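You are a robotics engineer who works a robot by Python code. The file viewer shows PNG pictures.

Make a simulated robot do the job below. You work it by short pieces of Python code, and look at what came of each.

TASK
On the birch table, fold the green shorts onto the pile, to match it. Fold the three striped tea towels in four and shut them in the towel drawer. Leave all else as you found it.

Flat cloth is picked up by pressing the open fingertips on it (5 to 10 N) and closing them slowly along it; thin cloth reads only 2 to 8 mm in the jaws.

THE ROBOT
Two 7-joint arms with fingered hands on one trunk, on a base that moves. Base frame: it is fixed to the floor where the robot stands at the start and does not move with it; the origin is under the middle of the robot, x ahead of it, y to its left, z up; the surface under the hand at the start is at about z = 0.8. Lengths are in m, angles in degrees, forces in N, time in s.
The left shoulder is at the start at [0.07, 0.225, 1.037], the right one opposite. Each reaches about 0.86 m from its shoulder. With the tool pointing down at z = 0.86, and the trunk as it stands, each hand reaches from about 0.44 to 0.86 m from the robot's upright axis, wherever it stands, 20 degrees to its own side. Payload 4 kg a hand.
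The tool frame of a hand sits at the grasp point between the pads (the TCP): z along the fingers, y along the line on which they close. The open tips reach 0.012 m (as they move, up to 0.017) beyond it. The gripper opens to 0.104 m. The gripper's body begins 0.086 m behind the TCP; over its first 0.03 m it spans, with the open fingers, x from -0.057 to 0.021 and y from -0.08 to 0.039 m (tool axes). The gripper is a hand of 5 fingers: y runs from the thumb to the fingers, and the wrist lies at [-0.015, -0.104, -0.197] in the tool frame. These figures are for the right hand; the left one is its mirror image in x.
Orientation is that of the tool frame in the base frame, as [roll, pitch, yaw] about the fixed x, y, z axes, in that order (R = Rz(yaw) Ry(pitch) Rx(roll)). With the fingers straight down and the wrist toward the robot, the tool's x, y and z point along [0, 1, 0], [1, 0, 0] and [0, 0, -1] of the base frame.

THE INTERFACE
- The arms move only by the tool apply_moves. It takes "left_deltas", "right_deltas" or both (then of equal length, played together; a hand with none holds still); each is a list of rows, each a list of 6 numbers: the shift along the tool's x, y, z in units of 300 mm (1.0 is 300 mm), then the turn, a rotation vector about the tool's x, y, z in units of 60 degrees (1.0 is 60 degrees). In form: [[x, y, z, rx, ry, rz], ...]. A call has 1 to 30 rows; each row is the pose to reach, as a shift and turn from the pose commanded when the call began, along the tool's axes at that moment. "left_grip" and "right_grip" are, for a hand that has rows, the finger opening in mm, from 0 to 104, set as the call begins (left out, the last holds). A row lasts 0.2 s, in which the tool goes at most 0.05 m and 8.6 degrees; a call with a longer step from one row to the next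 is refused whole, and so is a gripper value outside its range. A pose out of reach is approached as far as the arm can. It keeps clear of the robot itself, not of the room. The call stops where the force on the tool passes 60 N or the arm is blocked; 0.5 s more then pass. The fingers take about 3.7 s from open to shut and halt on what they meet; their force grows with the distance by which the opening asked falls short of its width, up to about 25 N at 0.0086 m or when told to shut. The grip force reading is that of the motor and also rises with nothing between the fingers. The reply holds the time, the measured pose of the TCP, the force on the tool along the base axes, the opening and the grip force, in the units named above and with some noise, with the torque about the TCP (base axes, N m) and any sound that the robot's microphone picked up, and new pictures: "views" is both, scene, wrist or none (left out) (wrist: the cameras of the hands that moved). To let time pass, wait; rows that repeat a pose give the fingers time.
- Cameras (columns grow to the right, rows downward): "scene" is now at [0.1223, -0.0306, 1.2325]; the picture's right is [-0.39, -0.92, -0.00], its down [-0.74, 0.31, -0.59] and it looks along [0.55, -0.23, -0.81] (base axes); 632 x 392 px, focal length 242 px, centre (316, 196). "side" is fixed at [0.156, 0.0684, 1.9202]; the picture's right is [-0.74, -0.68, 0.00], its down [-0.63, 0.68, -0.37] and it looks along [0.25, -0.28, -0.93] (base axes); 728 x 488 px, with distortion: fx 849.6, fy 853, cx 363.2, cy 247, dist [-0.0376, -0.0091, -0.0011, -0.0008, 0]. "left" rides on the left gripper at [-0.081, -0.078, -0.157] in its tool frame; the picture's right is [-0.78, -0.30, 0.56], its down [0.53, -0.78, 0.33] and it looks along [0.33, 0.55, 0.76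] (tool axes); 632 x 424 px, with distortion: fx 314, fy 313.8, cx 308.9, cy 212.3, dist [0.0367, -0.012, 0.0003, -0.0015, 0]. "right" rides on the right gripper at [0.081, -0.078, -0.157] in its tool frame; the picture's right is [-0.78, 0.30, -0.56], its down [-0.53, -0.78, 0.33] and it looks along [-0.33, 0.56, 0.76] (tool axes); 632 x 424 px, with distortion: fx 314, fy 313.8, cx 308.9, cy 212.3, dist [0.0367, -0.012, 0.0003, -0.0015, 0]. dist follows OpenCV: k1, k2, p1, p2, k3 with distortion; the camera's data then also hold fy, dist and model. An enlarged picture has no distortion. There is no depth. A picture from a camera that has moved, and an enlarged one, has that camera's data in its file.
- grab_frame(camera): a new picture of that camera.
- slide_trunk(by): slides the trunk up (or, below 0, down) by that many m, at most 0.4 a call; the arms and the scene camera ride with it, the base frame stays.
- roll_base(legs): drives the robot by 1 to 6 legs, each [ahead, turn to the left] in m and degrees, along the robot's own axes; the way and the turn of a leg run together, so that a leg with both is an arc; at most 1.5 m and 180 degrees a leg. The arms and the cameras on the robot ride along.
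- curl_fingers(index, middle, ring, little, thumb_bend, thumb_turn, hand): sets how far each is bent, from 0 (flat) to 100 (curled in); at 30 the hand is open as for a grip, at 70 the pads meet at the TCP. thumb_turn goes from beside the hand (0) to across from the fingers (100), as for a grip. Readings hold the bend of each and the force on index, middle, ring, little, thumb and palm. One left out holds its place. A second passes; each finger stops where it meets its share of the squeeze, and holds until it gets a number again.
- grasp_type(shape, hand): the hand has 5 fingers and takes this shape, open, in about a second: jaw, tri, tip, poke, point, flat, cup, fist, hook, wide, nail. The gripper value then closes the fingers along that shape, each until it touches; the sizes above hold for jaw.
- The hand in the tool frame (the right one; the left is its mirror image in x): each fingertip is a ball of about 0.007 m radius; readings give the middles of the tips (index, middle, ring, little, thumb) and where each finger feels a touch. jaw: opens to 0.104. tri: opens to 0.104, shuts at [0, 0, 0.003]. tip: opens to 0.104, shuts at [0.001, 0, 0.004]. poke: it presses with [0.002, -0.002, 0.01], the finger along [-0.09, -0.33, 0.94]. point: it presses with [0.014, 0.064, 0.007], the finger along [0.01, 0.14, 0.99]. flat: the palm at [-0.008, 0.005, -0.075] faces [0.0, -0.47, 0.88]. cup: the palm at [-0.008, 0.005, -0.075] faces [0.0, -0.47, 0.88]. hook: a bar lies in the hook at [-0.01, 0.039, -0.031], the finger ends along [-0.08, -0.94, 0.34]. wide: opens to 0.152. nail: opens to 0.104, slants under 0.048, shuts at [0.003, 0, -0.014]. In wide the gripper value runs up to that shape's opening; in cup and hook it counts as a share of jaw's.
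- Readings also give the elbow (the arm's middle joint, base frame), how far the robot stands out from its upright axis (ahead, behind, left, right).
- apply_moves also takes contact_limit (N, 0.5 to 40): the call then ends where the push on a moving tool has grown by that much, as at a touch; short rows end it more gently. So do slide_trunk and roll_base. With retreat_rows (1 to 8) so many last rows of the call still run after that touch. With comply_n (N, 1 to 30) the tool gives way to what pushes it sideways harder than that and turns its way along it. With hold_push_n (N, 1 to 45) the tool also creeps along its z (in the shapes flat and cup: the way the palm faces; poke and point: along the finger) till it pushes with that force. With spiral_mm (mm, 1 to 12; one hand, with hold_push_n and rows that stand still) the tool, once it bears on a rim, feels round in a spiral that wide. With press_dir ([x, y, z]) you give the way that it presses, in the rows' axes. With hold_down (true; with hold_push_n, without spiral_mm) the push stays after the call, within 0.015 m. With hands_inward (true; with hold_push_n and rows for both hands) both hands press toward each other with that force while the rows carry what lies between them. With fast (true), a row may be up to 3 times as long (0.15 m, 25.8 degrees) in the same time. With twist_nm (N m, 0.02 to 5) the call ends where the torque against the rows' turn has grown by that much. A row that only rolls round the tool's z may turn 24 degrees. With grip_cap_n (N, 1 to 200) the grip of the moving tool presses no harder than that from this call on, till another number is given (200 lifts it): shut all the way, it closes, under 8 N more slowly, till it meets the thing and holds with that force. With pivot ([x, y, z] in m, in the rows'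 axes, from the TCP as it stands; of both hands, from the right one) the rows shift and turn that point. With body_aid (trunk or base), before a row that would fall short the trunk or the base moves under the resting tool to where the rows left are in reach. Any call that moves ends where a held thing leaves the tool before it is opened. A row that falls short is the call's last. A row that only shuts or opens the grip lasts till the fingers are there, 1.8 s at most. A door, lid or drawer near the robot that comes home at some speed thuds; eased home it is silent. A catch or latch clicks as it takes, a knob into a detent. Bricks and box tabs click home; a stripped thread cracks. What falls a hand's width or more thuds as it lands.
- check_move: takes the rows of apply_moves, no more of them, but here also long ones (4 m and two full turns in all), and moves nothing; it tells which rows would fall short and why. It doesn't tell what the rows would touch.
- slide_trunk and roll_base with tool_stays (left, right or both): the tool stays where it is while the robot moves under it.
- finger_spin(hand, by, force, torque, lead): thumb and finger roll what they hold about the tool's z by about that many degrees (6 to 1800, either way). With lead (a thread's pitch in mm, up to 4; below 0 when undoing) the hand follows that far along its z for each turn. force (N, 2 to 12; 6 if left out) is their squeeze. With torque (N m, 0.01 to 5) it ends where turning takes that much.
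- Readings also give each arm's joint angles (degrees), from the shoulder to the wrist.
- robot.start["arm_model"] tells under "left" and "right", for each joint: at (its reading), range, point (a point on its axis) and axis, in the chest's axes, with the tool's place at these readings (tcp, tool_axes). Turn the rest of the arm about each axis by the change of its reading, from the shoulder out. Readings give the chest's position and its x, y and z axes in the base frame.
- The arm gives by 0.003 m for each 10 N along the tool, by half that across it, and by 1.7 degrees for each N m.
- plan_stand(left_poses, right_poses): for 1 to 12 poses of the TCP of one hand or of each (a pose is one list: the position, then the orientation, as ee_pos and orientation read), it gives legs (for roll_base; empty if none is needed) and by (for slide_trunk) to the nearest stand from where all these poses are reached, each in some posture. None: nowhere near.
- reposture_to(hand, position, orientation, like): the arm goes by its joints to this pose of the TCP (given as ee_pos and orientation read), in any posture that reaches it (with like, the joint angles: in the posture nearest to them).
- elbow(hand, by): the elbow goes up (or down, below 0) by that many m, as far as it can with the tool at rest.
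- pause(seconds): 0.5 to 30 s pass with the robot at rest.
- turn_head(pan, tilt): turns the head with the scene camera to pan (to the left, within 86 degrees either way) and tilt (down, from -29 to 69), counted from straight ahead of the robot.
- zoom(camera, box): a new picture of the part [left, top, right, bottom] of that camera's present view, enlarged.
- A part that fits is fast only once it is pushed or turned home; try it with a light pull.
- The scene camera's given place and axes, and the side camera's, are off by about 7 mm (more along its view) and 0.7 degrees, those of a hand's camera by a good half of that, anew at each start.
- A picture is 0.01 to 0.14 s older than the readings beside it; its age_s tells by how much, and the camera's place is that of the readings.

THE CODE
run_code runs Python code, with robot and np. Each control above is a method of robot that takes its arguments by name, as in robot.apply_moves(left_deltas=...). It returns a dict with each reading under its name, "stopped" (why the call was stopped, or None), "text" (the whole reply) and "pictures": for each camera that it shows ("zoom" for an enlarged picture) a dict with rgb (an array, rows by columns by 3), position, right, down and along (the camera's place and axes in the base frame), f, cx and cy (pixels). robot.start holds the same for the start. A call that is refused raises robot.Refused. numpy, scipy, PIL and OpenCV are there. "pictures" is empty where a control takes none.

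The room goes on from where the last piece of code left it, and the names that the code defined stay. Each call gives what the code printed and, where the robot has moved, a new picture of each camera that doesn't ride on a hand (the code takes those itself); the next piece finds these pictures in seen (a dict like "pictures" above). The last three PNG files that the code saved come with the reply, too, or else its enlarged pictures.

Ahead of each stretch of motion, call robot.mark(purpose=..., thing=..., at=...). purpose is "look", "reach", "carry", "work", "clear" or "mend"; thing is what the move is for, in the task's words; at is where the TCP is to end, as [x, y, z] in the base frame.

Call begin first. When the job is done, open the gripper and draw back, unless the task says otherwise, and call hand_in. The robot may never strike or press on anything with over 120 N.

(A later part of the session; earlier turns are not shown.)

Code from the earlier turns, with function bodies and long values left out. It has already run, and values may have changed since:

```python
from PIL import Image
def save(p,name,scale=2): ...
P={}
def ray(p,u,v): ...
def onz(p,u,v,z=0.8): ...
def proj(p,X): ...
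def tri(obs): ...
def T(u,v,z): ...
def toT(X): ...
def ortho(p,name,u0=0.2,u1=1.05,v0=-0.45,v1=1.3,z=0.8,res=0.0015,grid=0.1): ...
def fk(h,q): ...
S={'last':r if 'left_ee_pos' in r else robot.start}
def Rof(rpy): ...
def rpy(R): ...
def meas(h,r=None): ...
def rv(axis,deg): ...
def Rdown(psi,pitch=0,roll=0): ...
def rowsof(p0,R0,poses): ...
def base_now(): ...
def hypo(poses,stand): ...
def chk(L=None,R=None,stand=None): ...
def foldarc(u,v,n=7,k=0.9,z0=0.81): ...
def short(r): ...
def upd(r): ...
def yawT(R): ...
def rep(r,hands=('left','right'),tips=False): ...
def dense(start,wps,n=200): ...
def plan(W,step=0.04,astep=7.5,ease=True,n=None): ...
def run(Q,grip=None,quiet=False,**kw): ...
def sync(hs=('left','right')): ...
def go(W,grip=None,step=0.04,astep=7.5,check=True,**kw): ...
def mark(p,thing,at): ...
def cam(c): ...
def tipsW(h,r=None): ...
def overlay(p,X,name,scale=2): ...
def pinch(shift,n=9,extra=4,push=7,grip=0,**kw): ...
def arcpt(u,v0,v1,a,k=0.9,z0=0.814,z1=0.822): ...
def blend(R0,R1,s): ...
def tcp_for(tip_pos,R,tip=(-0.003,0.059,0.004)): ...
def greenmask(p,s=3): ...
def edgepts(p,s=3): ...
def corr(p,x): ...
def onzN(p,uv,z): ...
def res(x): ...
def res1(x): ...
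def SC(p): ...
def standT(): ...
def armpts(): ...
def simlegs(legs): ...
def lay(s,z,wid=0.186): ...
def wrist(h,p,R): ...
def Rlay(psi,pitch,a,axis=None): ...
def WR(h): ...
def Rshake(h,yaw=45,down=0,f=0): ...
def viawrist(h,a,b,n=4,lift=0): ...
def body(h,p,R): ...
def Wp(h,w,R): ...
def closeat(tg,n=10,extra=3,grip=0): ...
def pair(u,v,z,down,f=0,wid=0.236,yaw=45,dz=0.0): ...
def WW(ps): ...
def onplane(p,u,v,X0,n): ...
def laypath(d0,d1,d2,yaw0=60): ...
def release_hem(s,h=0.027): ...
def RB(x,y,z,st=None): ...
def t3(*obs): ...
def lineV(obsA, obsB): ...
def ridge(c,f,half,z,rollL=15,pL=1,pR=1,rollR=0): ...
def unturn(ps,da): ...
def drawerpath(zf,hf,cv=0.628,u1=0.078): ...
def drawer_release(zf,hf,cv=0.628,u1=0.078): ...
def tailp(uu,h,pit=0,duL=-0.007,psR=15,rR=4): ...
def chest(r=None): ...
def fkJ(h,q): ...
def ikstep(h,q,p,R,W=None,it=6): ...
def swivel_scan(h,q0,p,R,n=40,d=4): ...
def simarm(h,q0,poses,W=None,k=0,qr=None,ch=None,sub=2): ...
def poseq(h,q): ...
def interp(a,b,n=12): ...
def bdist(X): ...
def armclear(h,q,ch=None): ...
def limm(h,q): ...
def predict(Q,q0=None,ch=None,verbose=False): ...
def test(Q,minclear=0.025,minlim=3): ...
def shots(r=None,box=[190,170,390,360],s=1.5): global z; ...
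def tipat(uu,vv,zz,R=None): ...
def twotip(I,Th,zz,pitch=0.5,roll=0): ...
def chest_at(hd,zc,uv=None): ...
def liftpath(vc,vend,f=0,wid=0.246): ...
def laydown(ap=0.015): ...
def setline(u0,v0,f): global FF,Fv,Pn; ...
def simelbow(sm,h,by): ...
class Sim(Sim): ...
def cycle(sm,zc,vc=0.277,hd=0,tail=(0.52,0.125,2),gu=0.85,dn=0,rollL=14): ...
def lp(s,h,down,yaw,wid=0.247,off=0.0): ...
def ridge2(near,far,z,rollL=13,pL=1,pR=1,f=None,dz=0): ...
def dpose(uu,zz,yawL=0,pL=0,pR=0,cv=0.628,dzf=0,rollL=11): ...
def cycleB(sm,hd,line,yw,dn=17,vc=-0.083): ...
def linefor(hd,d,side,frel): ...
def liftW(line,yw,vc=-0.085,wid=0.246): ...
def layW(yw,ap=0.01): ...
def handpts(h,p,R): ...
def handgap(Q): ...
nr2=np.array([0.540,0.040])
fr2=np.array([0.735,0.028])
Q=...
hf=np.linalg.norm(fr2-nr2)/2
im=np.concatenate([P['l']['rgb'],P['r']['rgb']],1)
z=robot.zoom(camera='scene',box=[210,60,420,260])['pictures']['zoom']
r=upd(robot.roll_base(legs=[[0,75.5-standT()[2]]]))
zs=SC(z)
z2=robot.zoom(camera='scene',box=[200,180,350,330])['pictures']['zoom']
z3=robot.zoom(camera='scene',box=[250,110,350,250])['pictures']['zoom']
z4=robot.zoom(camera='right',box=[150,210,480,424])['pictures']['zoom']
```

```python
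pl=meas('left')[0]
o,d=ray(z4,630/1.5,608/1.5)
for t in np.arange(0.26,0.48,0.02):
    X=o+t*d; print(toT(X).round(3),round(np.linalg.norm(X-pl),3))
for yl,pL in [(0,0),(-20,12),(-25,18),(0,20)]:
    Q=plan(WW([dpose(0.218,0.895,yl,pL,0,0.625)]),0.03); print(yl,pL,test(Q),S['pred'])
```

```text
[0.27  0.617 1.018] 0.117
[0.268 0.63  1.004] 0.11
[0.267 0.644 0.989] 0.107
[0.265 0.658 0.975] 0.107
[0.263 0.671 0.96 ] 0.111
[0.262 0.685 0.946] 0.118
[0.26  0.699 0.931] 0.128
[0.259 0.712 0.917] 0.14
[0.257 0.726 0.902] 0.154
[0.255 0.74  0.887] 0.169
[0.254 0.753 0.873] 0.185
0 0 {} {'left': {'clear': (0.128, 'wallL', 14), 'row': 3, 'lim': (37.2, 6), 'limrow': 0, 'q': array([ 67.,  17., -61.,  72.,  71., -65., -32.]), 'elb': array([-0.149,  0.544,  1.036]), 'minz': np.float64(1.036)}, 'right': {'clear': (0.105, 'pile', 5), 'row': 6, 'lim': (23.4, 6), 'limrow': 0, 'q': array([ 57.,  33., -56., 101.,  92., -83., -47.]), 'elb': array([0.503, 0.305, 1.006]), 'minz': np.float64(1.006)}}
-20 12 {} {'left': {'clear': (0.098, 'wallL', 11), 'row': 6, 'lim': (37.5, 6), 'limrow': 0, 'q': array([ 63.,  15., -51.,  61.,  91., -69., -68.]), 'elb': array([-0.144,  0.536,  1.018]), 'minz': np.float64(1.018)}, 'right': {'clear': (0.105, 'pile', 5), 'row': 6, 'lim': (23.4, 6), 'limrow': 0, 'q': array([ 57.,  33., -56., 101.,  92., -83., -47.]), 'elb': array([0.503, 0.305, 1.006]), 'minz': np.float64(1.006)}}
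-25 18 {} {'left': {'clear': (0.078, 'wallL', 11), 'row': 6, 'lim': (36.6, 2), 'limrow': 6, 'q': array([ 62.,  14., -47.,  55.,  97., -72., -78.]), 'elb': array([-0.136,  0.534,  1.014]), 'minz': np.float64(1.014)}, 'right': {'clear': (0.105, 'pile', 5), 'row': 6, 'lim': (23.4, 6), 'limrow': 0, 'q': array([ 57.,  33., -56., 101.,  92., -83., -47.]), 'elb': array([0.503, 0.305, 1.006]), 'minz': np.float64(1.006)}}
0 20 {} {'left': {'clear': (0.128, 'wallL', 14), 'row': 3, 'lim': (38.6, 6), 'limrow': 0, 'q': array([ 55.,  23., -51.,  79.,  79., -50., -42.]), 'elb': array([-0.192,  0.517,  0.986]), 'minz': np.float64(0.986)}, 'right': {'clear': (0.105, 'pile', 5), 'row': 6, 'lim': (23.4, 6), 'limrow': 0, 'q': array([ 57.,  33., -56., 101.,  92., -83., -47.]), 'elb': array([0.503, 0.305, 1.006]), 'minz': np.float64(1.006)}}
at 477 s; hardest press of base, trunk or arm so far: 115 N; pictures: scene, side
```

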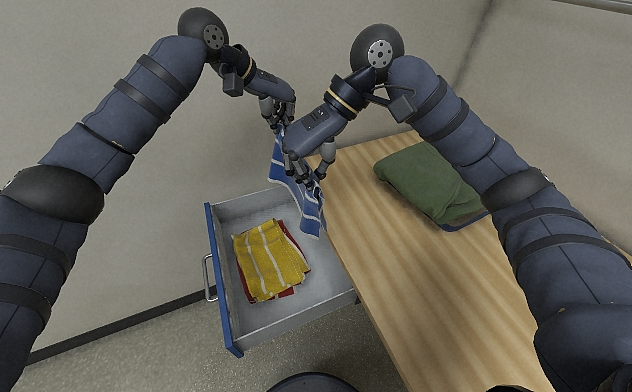

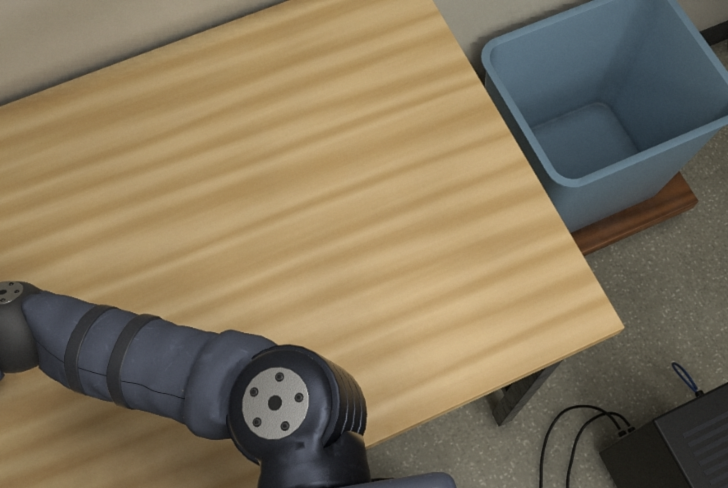

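```python
z3s=SC(z3)
print('yellow far loop',t3((z3s,1.5,361,456),(P['l'],1.5,741,518)))
print('red far corner',t3((z3s,1.5,399,460),(P['l'],1.5,716,498)))
print('yellow near front',t3((zs,1.5,392,526),(z4,1.5,188,54)))
print('yellow near bottom corner',t3((zs,1.5,508,457),(z4,1.5,65,371)))
def dp2(uL,uR,zL,zR,yawL=0,pL=0,pR=0,cv=0.625,rollL=10):
    du=uL-uR; dz=zL-zR; hv=np.sqrt(hf**2-(du/2)**2-(dz/2)**2); f=-np.degrees(np.arctan2(du,2*hv))
    return (T(uL,cv+hv,zL),Rdown(yawL+f,pL,rollL)),(T(uR,cv-hv,zR),Rdown(180+f,pR,0))
Wd=[dp2(0.207,0.207,0.95,0.945),dp2(0.212,0.21,0.90,0.89,-6,6),dp2(0.236,0.218,0.872,0.855,-15,20,-5)]
Q=plan(WW(Wd),0.025); print(len(Q['left']),test(Q),S['pred'],handgap(Q))
```

```text
yellow far loop (array([0.1651, 0.7302, 0.7183]), array([0.0036, 0.0036]))
red far corner (array([0.1947, 0.7512, 0.67  ]), array([0.0001, 0.0001]))
yellow near front (array([0.0432, 0.5083, 0.6878]), array([0.0057, 0.0057]))
yellow near bottom corner (array([0.2195, 0.5399, 0.6586]), array([0.0038, 0.0038]))
11 {} {'left': {'clear': (0.087, 'wallL', 11), 'row': 10, 'lim': (35.3, 2), 'limrow': 10, 'q': array([ 60.,  12., -49.,  54.,  97., -66., -77.]), 'elb': array([-0.13 ,  0.527,  1.002]), 'minz': np.float64(1.002)}, 'right': {'clear': (0.098, 'pile', 5), 'row': 9, 'lim': (23.3, 6), 'limrow': 0, 'q': array([ 55.,  32., -60., 102.,  84., -79., -41.]), 'elb': array([0.5  , 0.301, 0.996]), 'minz': np.float64(0.996)}} [0.047 0.048 0.048 0.048 0.048 0.056 0.065 0.078 0.086 0.088 0.089]
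at 477 s; hardest press of base, trunk or arm so far: 115 N; pictures: scene, side
```

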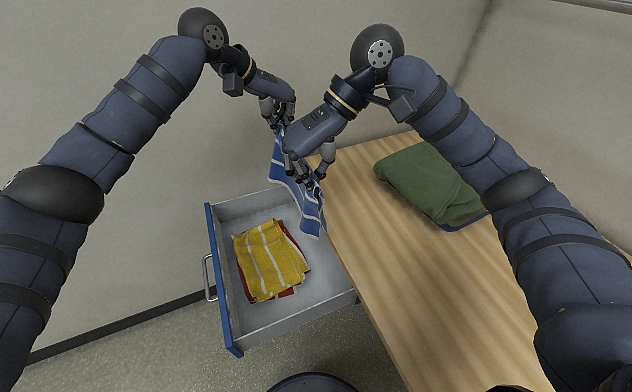

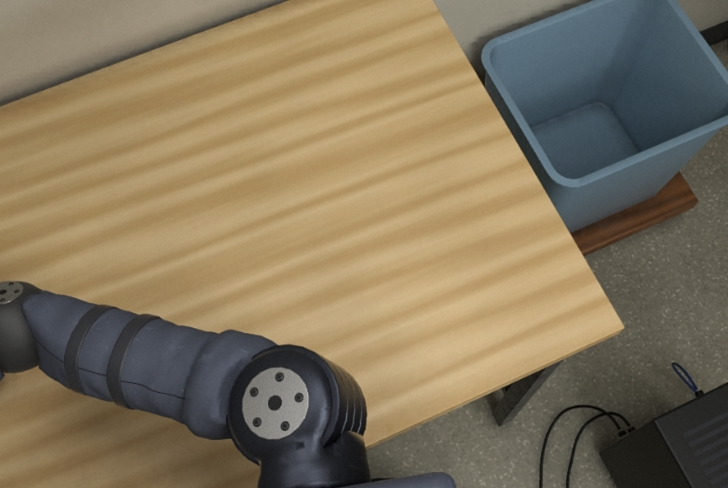

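```python
cv=0.63
Wd=[dp2(0.207,0.207,0.95,0.945,cv=cv),dp2(0.212,0.21,0.903,0.893,-6,6,cv=cv),dp2(0.236,0.218,0.878,0.86,-15,20,-5,cv=cv)]
mark('carry','blue striped tea towel',Wd[-1][1][0])
r=go(WW(Wd),step=0.025,views='wrist')
shots(r,[200,140,360,320],1.5)
```

```text
t 480.6 stopped: None
  left T [0.2354 0.7276 0.8775] err mm [-0.6  0.7 -0.5] ang 0.4 F [-0.8 -1.4 -0.7] gap 0.0 gf 24.6 [0.1, 0.0, 0.0, 0.0, 0.1, 0.0] q [60.1, 11.6, -46.7, 52.7, 96.0, -67.6, -77.1] elb [-0.13  0.53  1.  ]
  right T [0.2184 0.5329 0.8603] err mm [ 0.4 -0.3  0.3] ang 0.1 F [-0.5  1.3  0.1] gap 0.0 gf 24.9 [0.0, 0.1, 0.0, 0.1, 0.1, 0.0] q [55.0, 31.4, -59.2, 101.3, 83.5, -80.8, -41.4] elb [0.5 0.3 1. ]
  * left joints allow a turn about the tool's z of : [30.0, -190.0]
  * right joints allow a turn about the tool's z of : [110.0, -150.0]
  * hardest press of base, trunk or arm so far : 115 N
  * stops so far : 1
at 481 s; hardest press of base, trunk or arm so far: 115 N; pictures: scene, side, right.png, left.png, a.png
```

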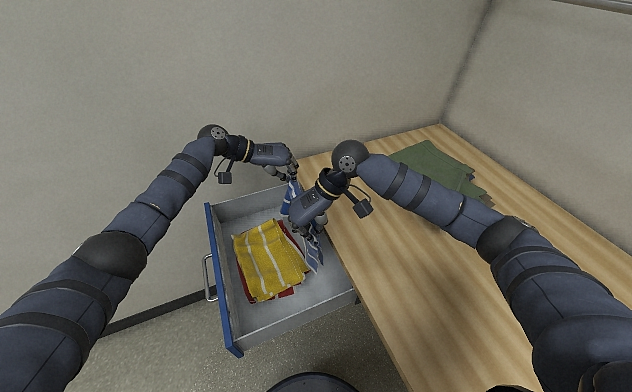

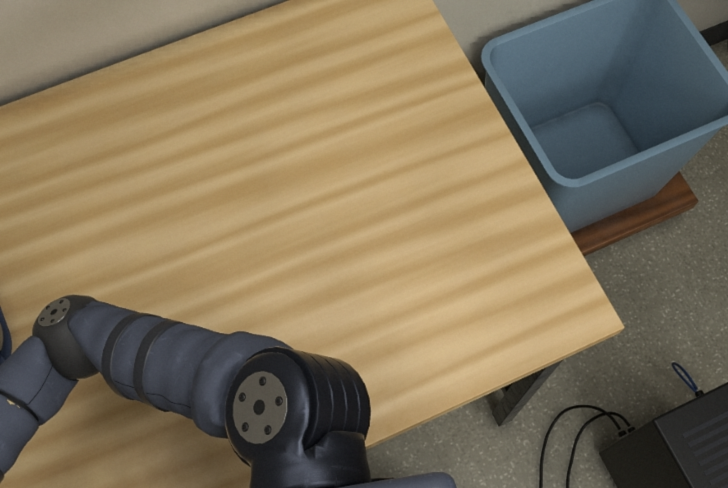

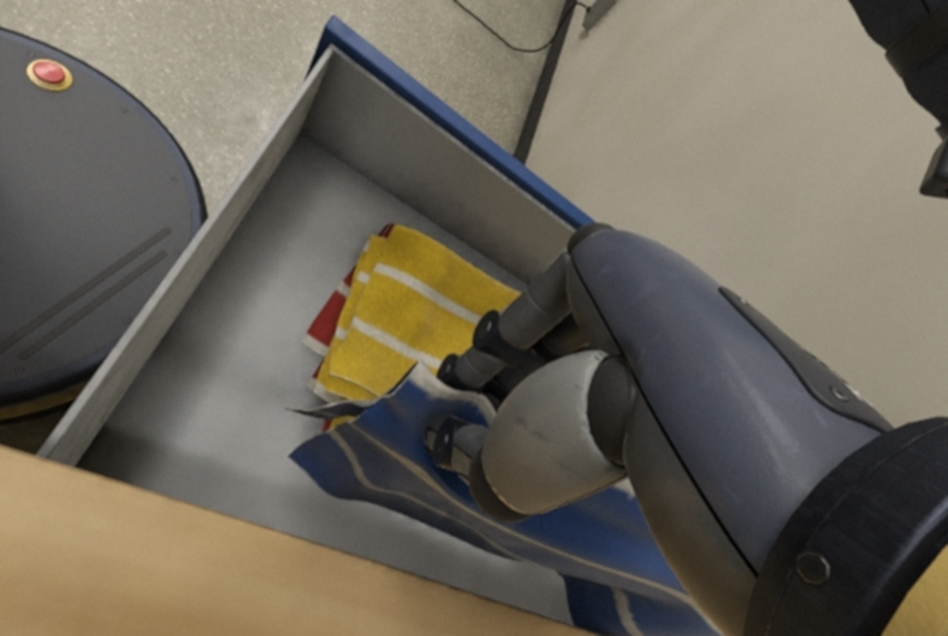

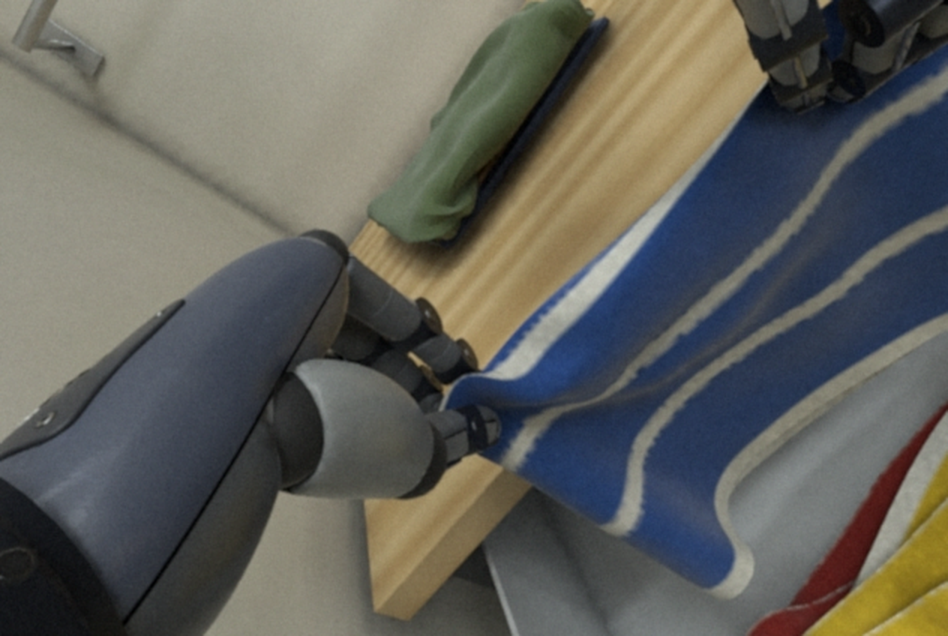

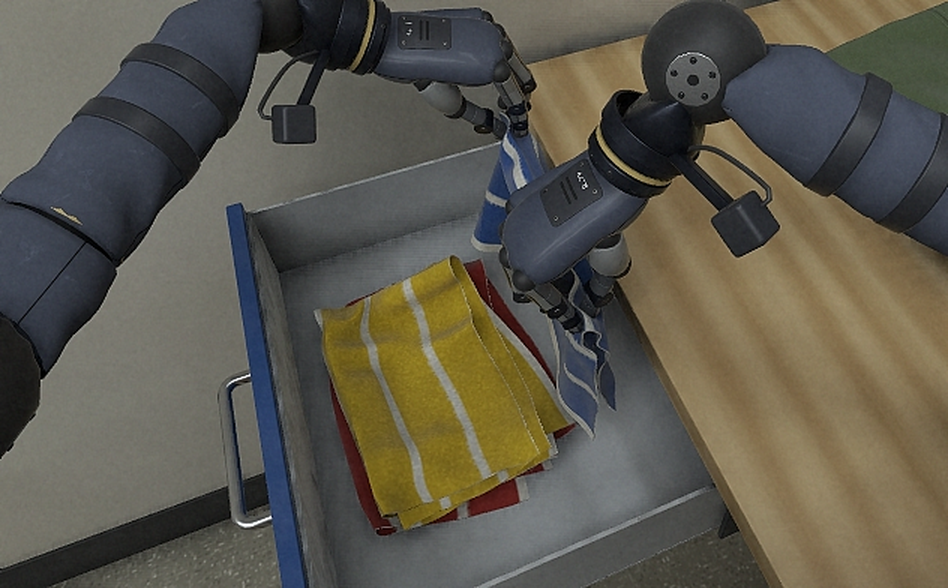

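```python
zs=SC(z)
print('far bottom',t3((zs,1.5,471,244),(P['l'],1.5,738,596)))
print('near bottom left-half',t3((zs,1.5,593,440),(P['r'],1.5,286,409)))
print('near bottom right-half',t3((zs,1.5,616,411),(P['r'],1.5,289,456)))
print('yellow far loop',t3((zs,1.5,453,255),(z3s,1.5,361,456)))
for x,y in [(722,490),(800,410),(880,355),(945,322)]:
    print('edge',[toT(onz(P['l'],x/1.5,y/1.5,zz)).round(3) for zz in (0.725,0.735)])
for x,y in [(568,577),(580,630),(330,493),(420,520),(500,560)]:
    print('edge r',[toT(onz(P['r'],x/1.5,y/1.5,zz)).round(3) for zz in (0.735,0.75)])
```

```text
far bottom (array([0.1836, 0.7244, 0.7379]), array([0.002, 0.002]))
near bottom left-half (array([0.2177, 0.4947, 0.7183]), array([0.0027, 0.0027]))
near bottom right-half (array([0.2435, 0.5055, 0.7312]), array([0.0026, 0.0026]))
yellow far loop (array([0.0949, 0.2329, 1.3614]), array([0., 0.]))
edge [array([0.228, 0.698, 0.725]), array([0.223, 0.697, 0.735])]
edge [array([0.229, 0.642, 0.725]), array([0.223, 0.643, 0.735])]
edge [array([0.221, 0.601, 0.725]), array([0.216, 0.604, 0.735])]
edge [array([0.212, 0.576, 0.725]), array([0.207, 0.58 , 0.735])]
edge r [array([0.256, 0.724, 0.735]), array([0.257, 0.709, 0.75 ])]
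edge r [array([0.286, 0.742, 0.735]), array([0.285, 0.727, 0.75 ])]
edge r [array([0.257, 0.533, 0.735]), array([0.257, 0.528, 0.75 ])]
edge r [array([0.254, 0.594, 0.735]), array([0.255, 0.586, 0.75 ])]
edge r [array([0.261, 0.661, 0.735]), array([0.261, 0.65 , 0.75 ])]
at 481 s; hardest press of base, trunk or arm so far: 115 N; pictures: none, as the robot has not moved
```

```python
W1=[dp2(0.236,0.213,0.846,0.828,-15,20,-5,cv=cv),dp2(0.205,0.19,0.836,0.816,-12,18,-5,cv=cv),dp2(0.158,0.148,0.822,0.80,-8,12,-3,cv=cv),dp2(0.125,0.118,0.803,0.779,-4,5,0,cv=cv)]
mark('work','blue striped tea towel',T(0.056,0.532,0.712))
r=go(WW(W1),step=0.018,views='wrist')
print(S['pred'])
shots(r,[190,160,350,330],1.5)
```

```text
t 483.7 stopped: None
  left T [0.1245 0.7273 0.8023] err mm [-0.5  0.4 -0.7] ang 0.3 F [ 0.9 -0.8  0.4] gap 0.0 gf 25.1 [0.1, 0.0, 0.0, 0.0, 0.0, 0.0] q [51.9, 28.1, -53.9, 73.8, 81.1, -59.3, -56.2] elb [-0.22  0.51  0.98]
  right T [0.1184 0.5331 0.7791] err mm [ 0.4 -0.   0.1] ang 0.2 F [0.1 0.9 0.4] gap 0.0 gf 25.2 [0.0, 0.0, 0.0, 0.0, 0.0, 0.1] q [48.4, 19.8, -66.2, 92.8, 76.7, -70.0, -44.7] elb [0.43 0.32 0.95]
  * left joints allow a turn about the tool's z of : [80.0, -180.0]
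  * right joints allow a turn about the tool's z of : [130.0, -140.0]
  * hardest press of base, trunk or arm so far : 115 N
  * stops so far : 1
{'left': {'clear': (0.079, 'wallL', 11), 'row': 1, 'lim': (32.9, 2), 'limrow': 1, 'q': array([ 52.,  28., -53.,  74.,  80., -60., -56.]), 'elb': array([-0.223,  0.506,  0.978]), 'minz': np.float64(0.976)}, 'right': {'clear': (0.076, 'table', 14), 'row': 2, 'lim': (35.3, 6), 'limrow': 0, 'q': array([ 48.,  20., -65.,  93.,  76., -70., -45.]), 'elb': array([0.434, 0.318, 0.947]), 'minz': np.float64(0.947)}}
at 484 s; hardest press of base, trunk or arm so far: 115 N; pictures: scene, side, right.png, left.png, a.png
```

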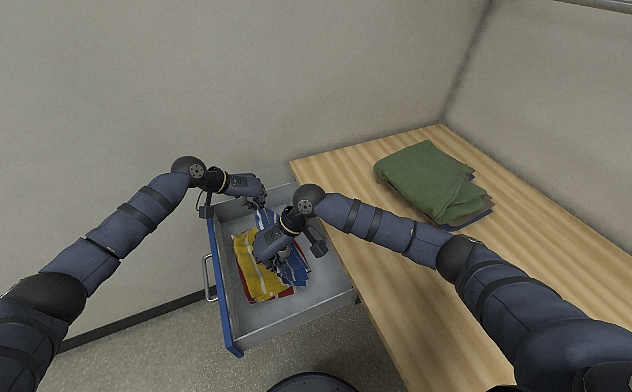

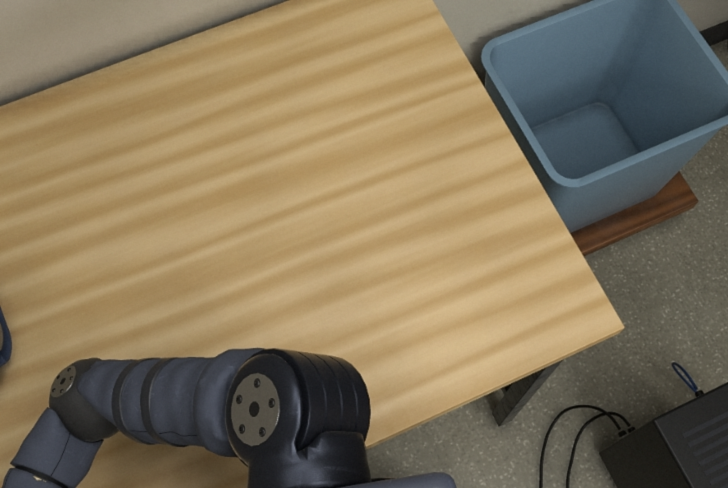

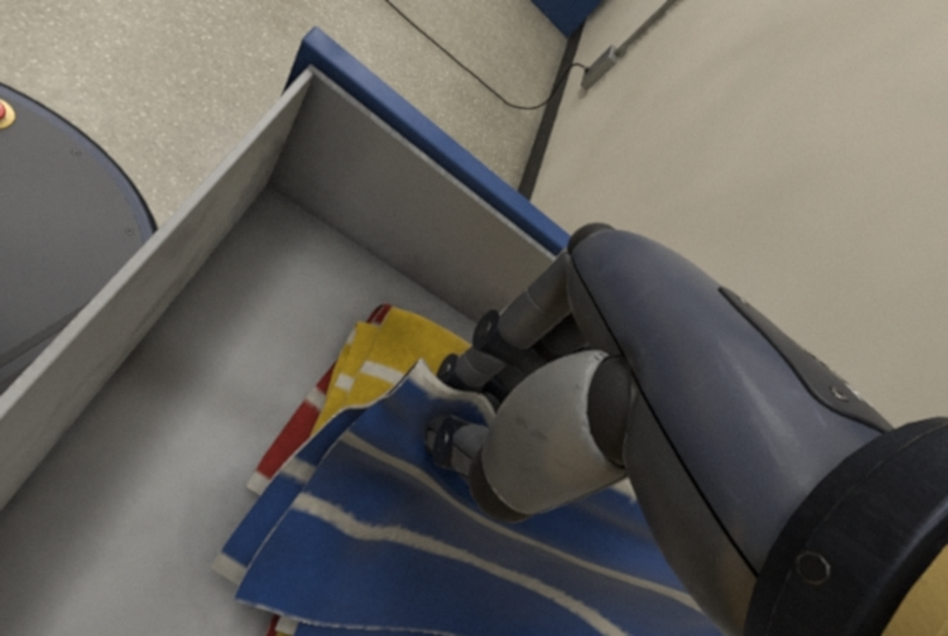

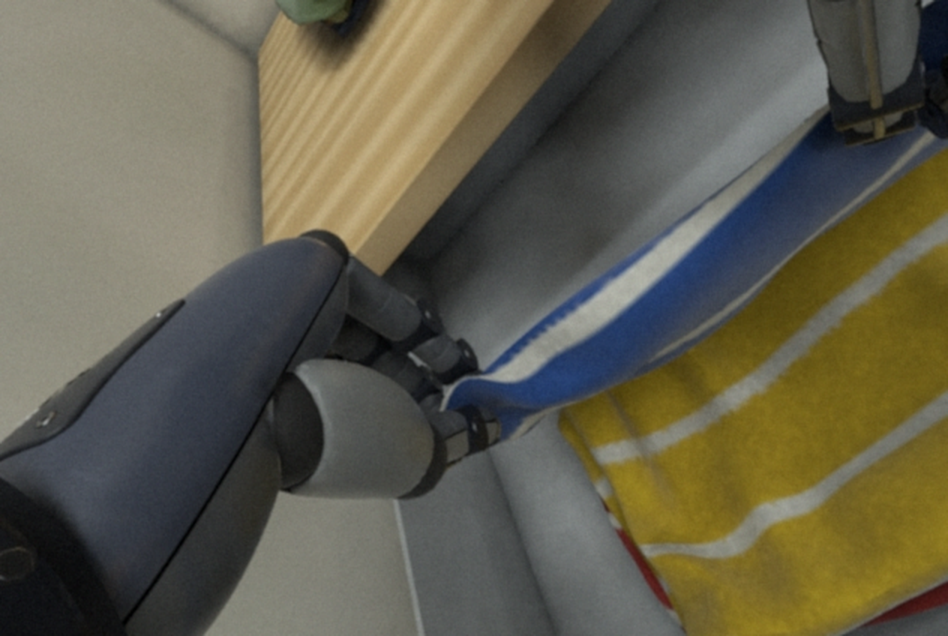

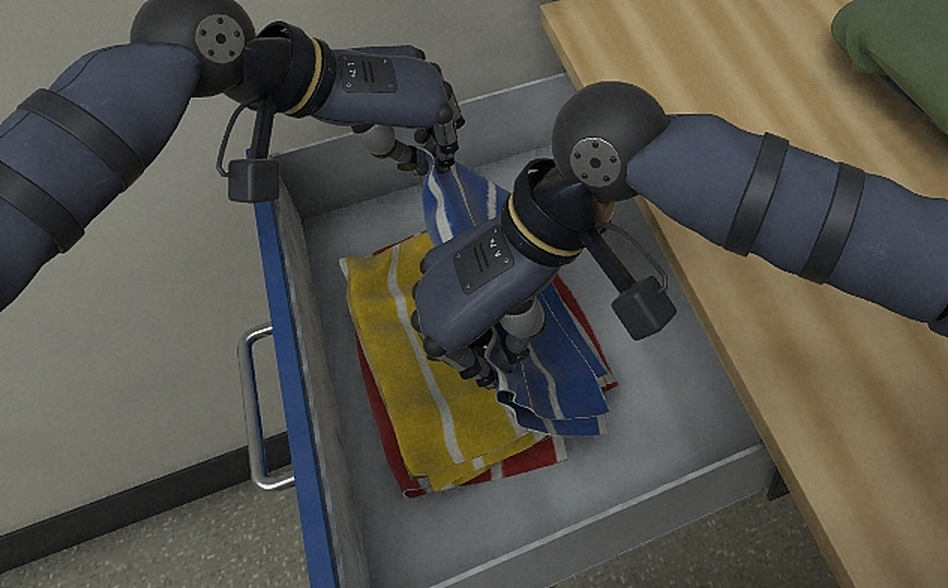

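```python
zs=SC(z)
print('near bottom',t3((zs,1.5,607,434),(P['r'],1.5,211,568)))
print('near top',t3((zs,1.5,608,412),(P['r'],1.5,234,597)))
W2=[dp2(0.088,0.085,0.772,0.747,-2,-4,4,cv=cv),dp2(0.058,0.058,0.735,0.713,0,-13,9,cv=cv)]
Q=plan(WW(W2),0.015); print(len(Q['left']),test(Q),S['pred'])
for h in Q:
    p,R=Q[h][-1]; sx=1 if h=='right' else -1
    print(h,{k:toT(p+R@np.array([sx*a[0],a[1],a[2]])).round(3) for k,a in dict(pip=(0,0.052,-0.035),mcp=(0,0.045,-0.07),thumb=(0,-0.04,-0.02),thenar=(0,-0.068,-0.06),body=(0,-0.08,-0.09),wr=(-0.015,-0.104,-0.197),cam=(0.081,-0.078,-0.157)).items()})
```

```text
near bottom (array([0.1934, 0.4935, 0.6721]), array([0.0031, 0.0031]))
near top (array([0.2004, 0.507 , 0.6802]), array([0.0035, 0.0035]))
8 {} {'left': {'clear': (0.036, 'dfront', 14), 'row': 7, 'lim': (51.5, 2), 'limrow': 0, 'q': array([ 52.,  30., -62.,  73.,  66., -62., -45.]), 'elb': array([-0.233,  0.505,  0.98 ]), 'minz': np.float64(0.98)}, 'right': {'clear': (0.047, 'table', 8), 'row': 7, 'lim': (35.5, 2), 'limrow': 7, 'q': array([ 41.,  12., -67.,  80.,  80., -60., -59.]), 'elb': array([0.389, 0.309, 0.913]), 'minz': np.float64(0.913)}}
left {'pip': array([0.116, 0.721, 0.757]), 'mcp': array([0.117, 0.715, 0.792]), 'thumb': array([0.023, 0.724, 0.763]), 'thenar': array([0.005, 0.717, 0.808]), 'body': array([-0.   ,  0.711,  0.839]), 'wr': array([0.001, 0.708, 0.95 ]), 'cam': array([0.014, 0.62 , 0.889])}
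right {'pip': array([0.012, 0.533, 0.756]), 'mcp': array([0.025, 0.533, 0.789]), 'thumb': array([0.101, 0.533, 0.726]), 'thenar': array([0.135, 0.533, 0.762]), 'body': array([0.151, 0.533, 0.789]), 'wr': array([0.192, 0.548, 0.891]), 'cam': array([0.16 , 0.452, 0.856])}
at 484 s; hardest press of base, trunk or arm so far: 115 N; pictures: scene, side
```

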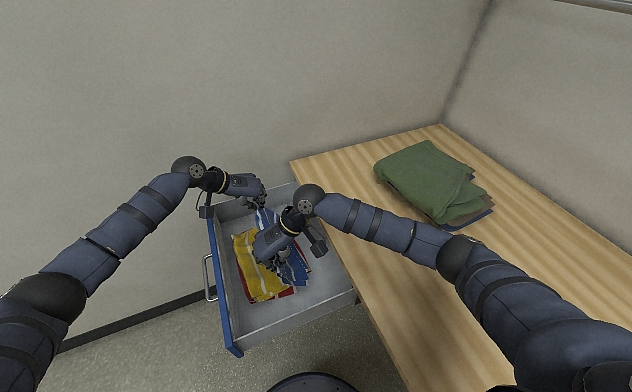

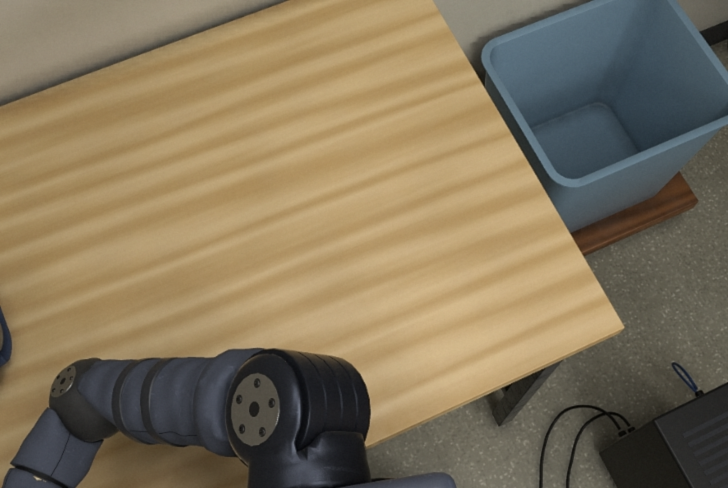

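```python
r=run(Q,views='wrist')
shots(r,[190,160,350,330],1.5)
```

```text
t 485.8 stopped: None
  left T [0.0578 0.7281 0.7346] err mm [-0.2  1.  -0.4] ang 0.2 F [ 1.9 -2.8  0.2] gap 0.0 gf 25.1 [0.0, 0.1, 0.1, 0.1, 0.1, 0.0] q [52.4, 30.0, -63.0, 73.0, 67.2, -61.8, -44.8] elb [-0.23  0.51  0.98]
  right T [0.0576 0.5333 0.7131] err mm [-0.4  0.4  0.1] ang 0.2 F [-0.  -0.7  0.7] gap 0.0 gf 24.9 [0.1, 0.1, 0.0, 0.1, 0.1, 0.0] q [40.7, 12.3, -66.5, 79.9, 79.4, -60.4, -59.0] elb [0.39 0.31 0.91]
  * left joints allow a turn about the tool's z of : [60.0, -100.0]
  * right joints allow a turn about the tool's z of : [110.0, -130.0]
  * hardest press of base, trunk or arm so far : 115 N
  * stops so far : 1
at 486 s; hardest press of base, trunk or arm so far: 115 N; pictures: scene, side, right.png, left.png, a.png
```

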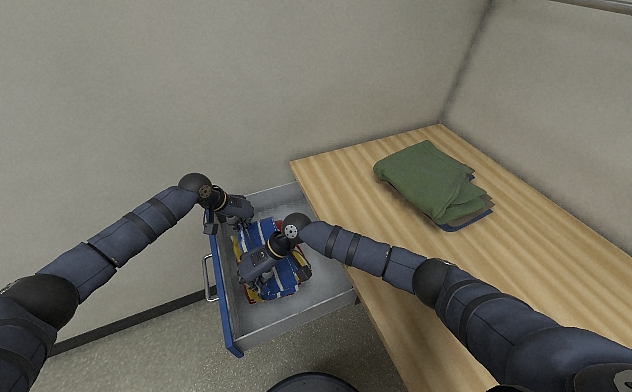

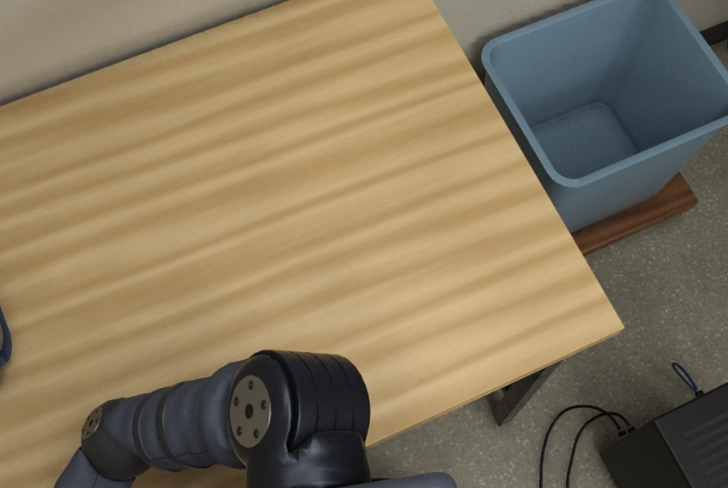

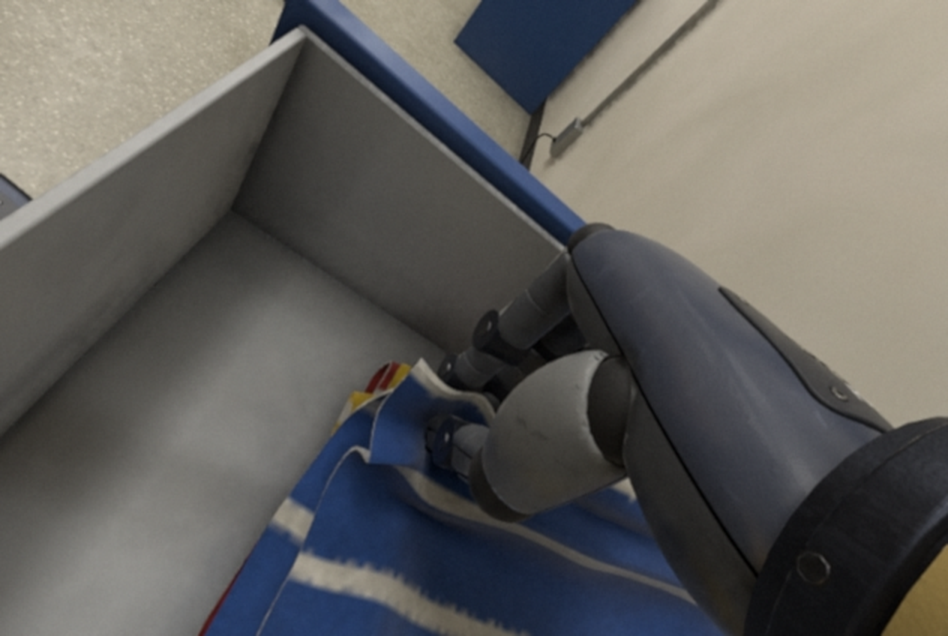

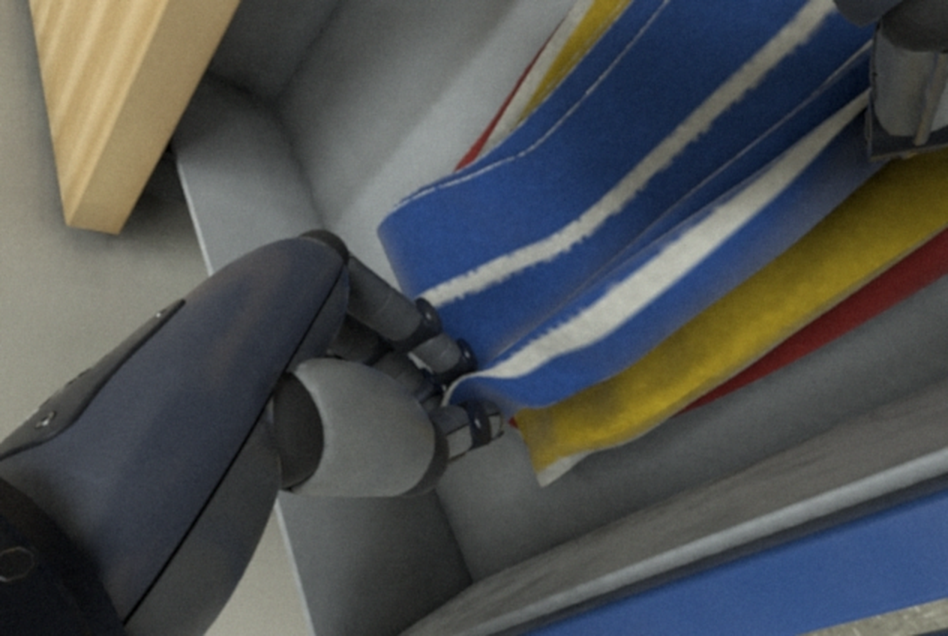

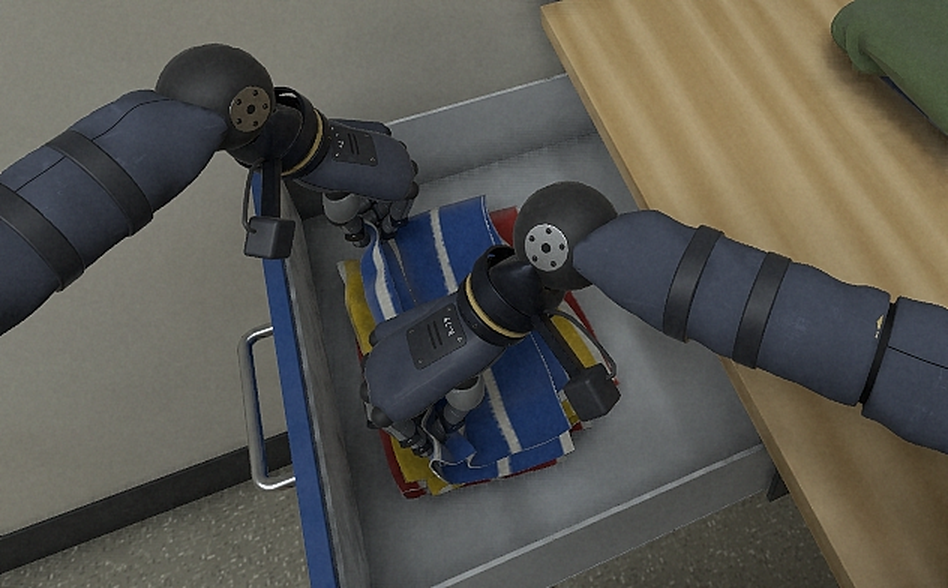

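```python
mark('clear','blue striped tea towel',T(0.06,0.532,0.81))
Q=plan(WW([dp2(0.051,0.051,0.736,0.715,0,-17,14,cv=cv)]),n=6,ease=False); print(test(Q))
r=run(Q,grip={'left':30,'right':30},quiet=True)
r=go(WW([dp2(0.052,0.052,0.772,0.755,0,-13,10,cv=cv)]),step=0.012,views='wrist')
shots(r,[190,160,350,330],1.5)
```

```text
{}
t 489.6 stopped: None
  left T [0.0522 0.728  0.7723] err mm [0.2 0.7 0.3] ang 0.2 F [ 0.1  0.  -0.5] gap 0.0304 gf 0.1 [0.0, 0.0, 0.1, 0.0, 0.0, 0.0] q [54.5, 32.4, -61.6, 77.8, 68.0, -66.0, -42.5] elb [-0.24  0.51  1.  ]
  right T [0.0522 0.533  0.7551] err mm [0.2 0.3 0.1] ang 0.2 F [-0.2 -0.3 -1. ] gap 0.0301 gf 0.0 [0.0, 0.1, 0.0, 0.0, 0.0, 0.0] q [42.8, 13.2, -65.2, 85.6, 79.4, -62.8, -53.2] elb [0.4  0.32 0.92]
  * left joints allow a turn about the tool's z of : [80.0, -100.0]
  * right joints allow a turn about the tool's z of : [110.0, -140.0]
  * hardest press of base, trunk or arm so far : 115 N
  * stops so far : 1
at 490 s; hardest press of base, trunk or arm so far: 115 N; pictures: scene, side, right.png, left.png, a.png
```

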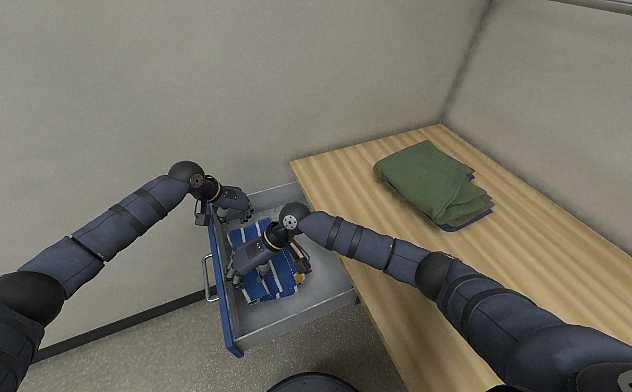

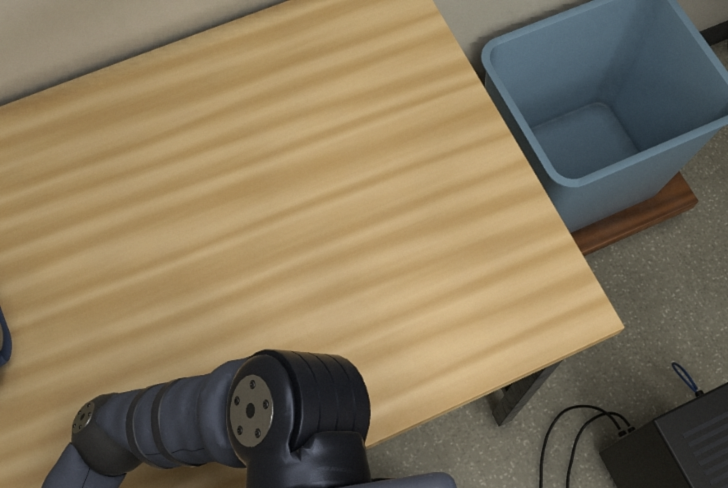

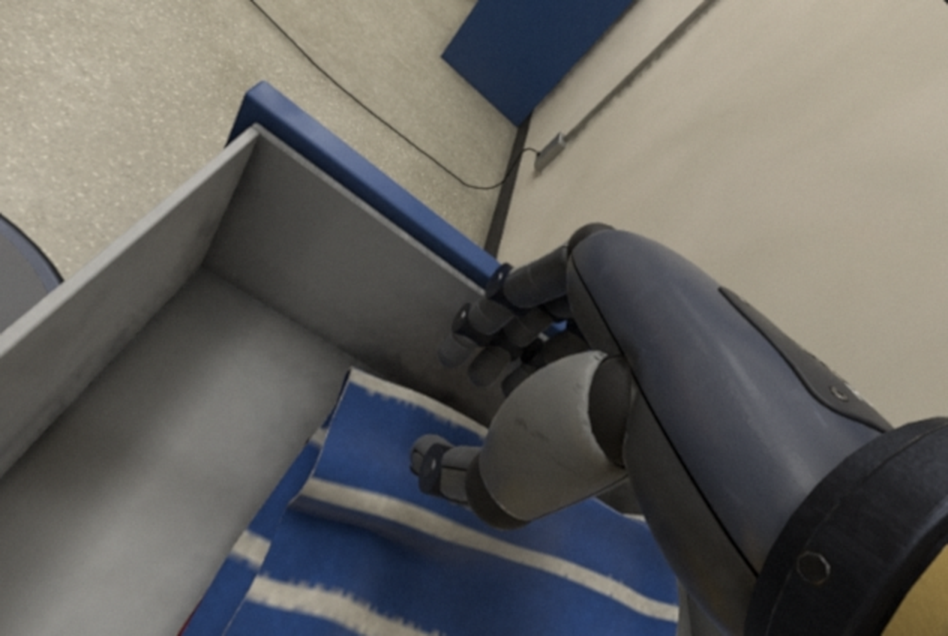

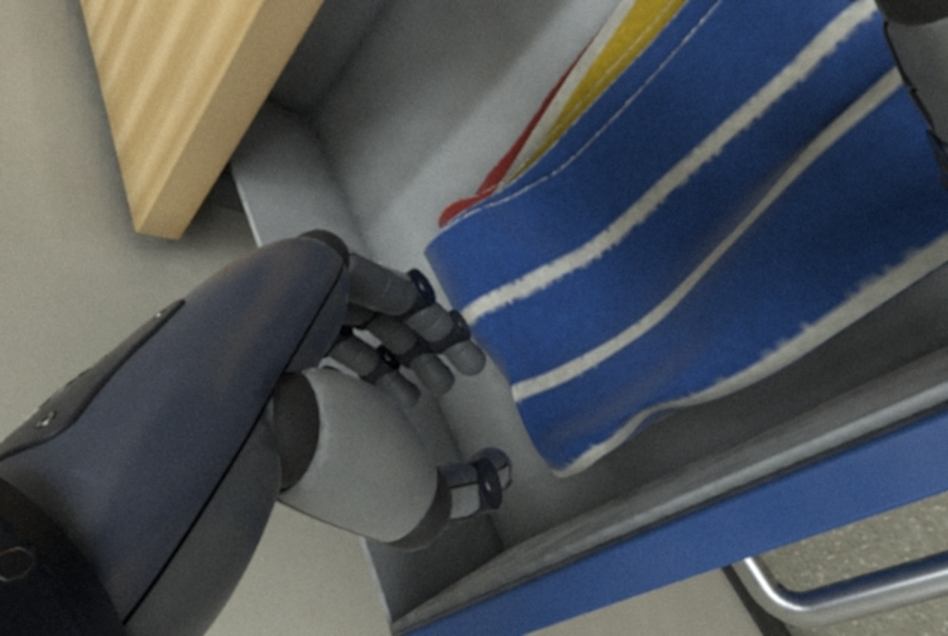

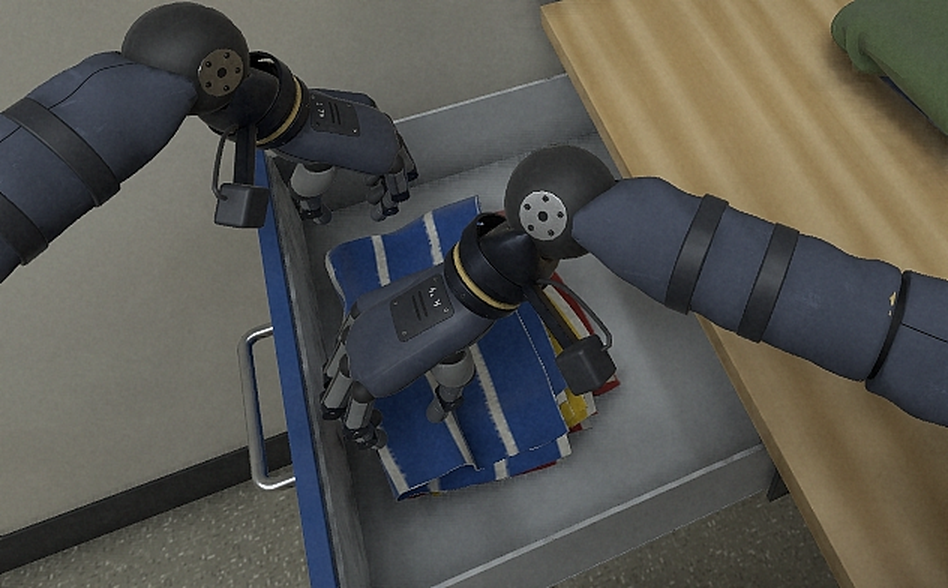

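```python
zs=SC(z)
print('far back corner',t3((zs,1.5,478,196),(P['l'],1.5,426,250)))
print('far front corner',t3((zs,1.5,327,254),(P['l'],1.5,560,477)))
print('far stripe1',t3((zs,1.5,428,215),(P['l'],1.5,464,314)))
print('far stripe2',t3((zs,1.5,376,236),(P['l'],1.5,514,393)))
print('near front corner',t3((zs,1.5,399,497),(P['r'],1.5,350,369)))
print('near ridge',t3((zs,1.5,470,465),(P['r'],1.5,303,490)))
print('near stripe',t3((zs,1.5,513,453),(P['r'],1.5,252,590)))
z2=robot.zoom(camera='left',box=[260,0,632,340])['pictures']['zoom']; save(z2,'b.png',1.5)
```

```text
far back corner (array([0.1577, 0.7401, 0.7199]), array([0.0003, 0.0003]))
far front corner (array([0.0126, 0.7447, 0.7016]), array([0.0016, 0.0016]))
far stripe1 (array([0.1085, 0.7369, 0.721 ]), array([0.0012, 0.0012]))
far stripe2 (array([0.0587, 0.7376, 0.7139]), array([0.0012, 0.0012]))
near front corner (array([0.0243, 0.5008, 0.6979]), array([0.002, 0.002]))
near ridge (array([0.0806, 0.508 , 0.6846]), array([0.0025, 0.0025]))
near stripe (array([0.1164, 0.5111, 0.6654]), array([0.0033, 0.0033]))
at 490 s; hardest press of base, trunk or arm so far: 115 N; pictures: b.png
```

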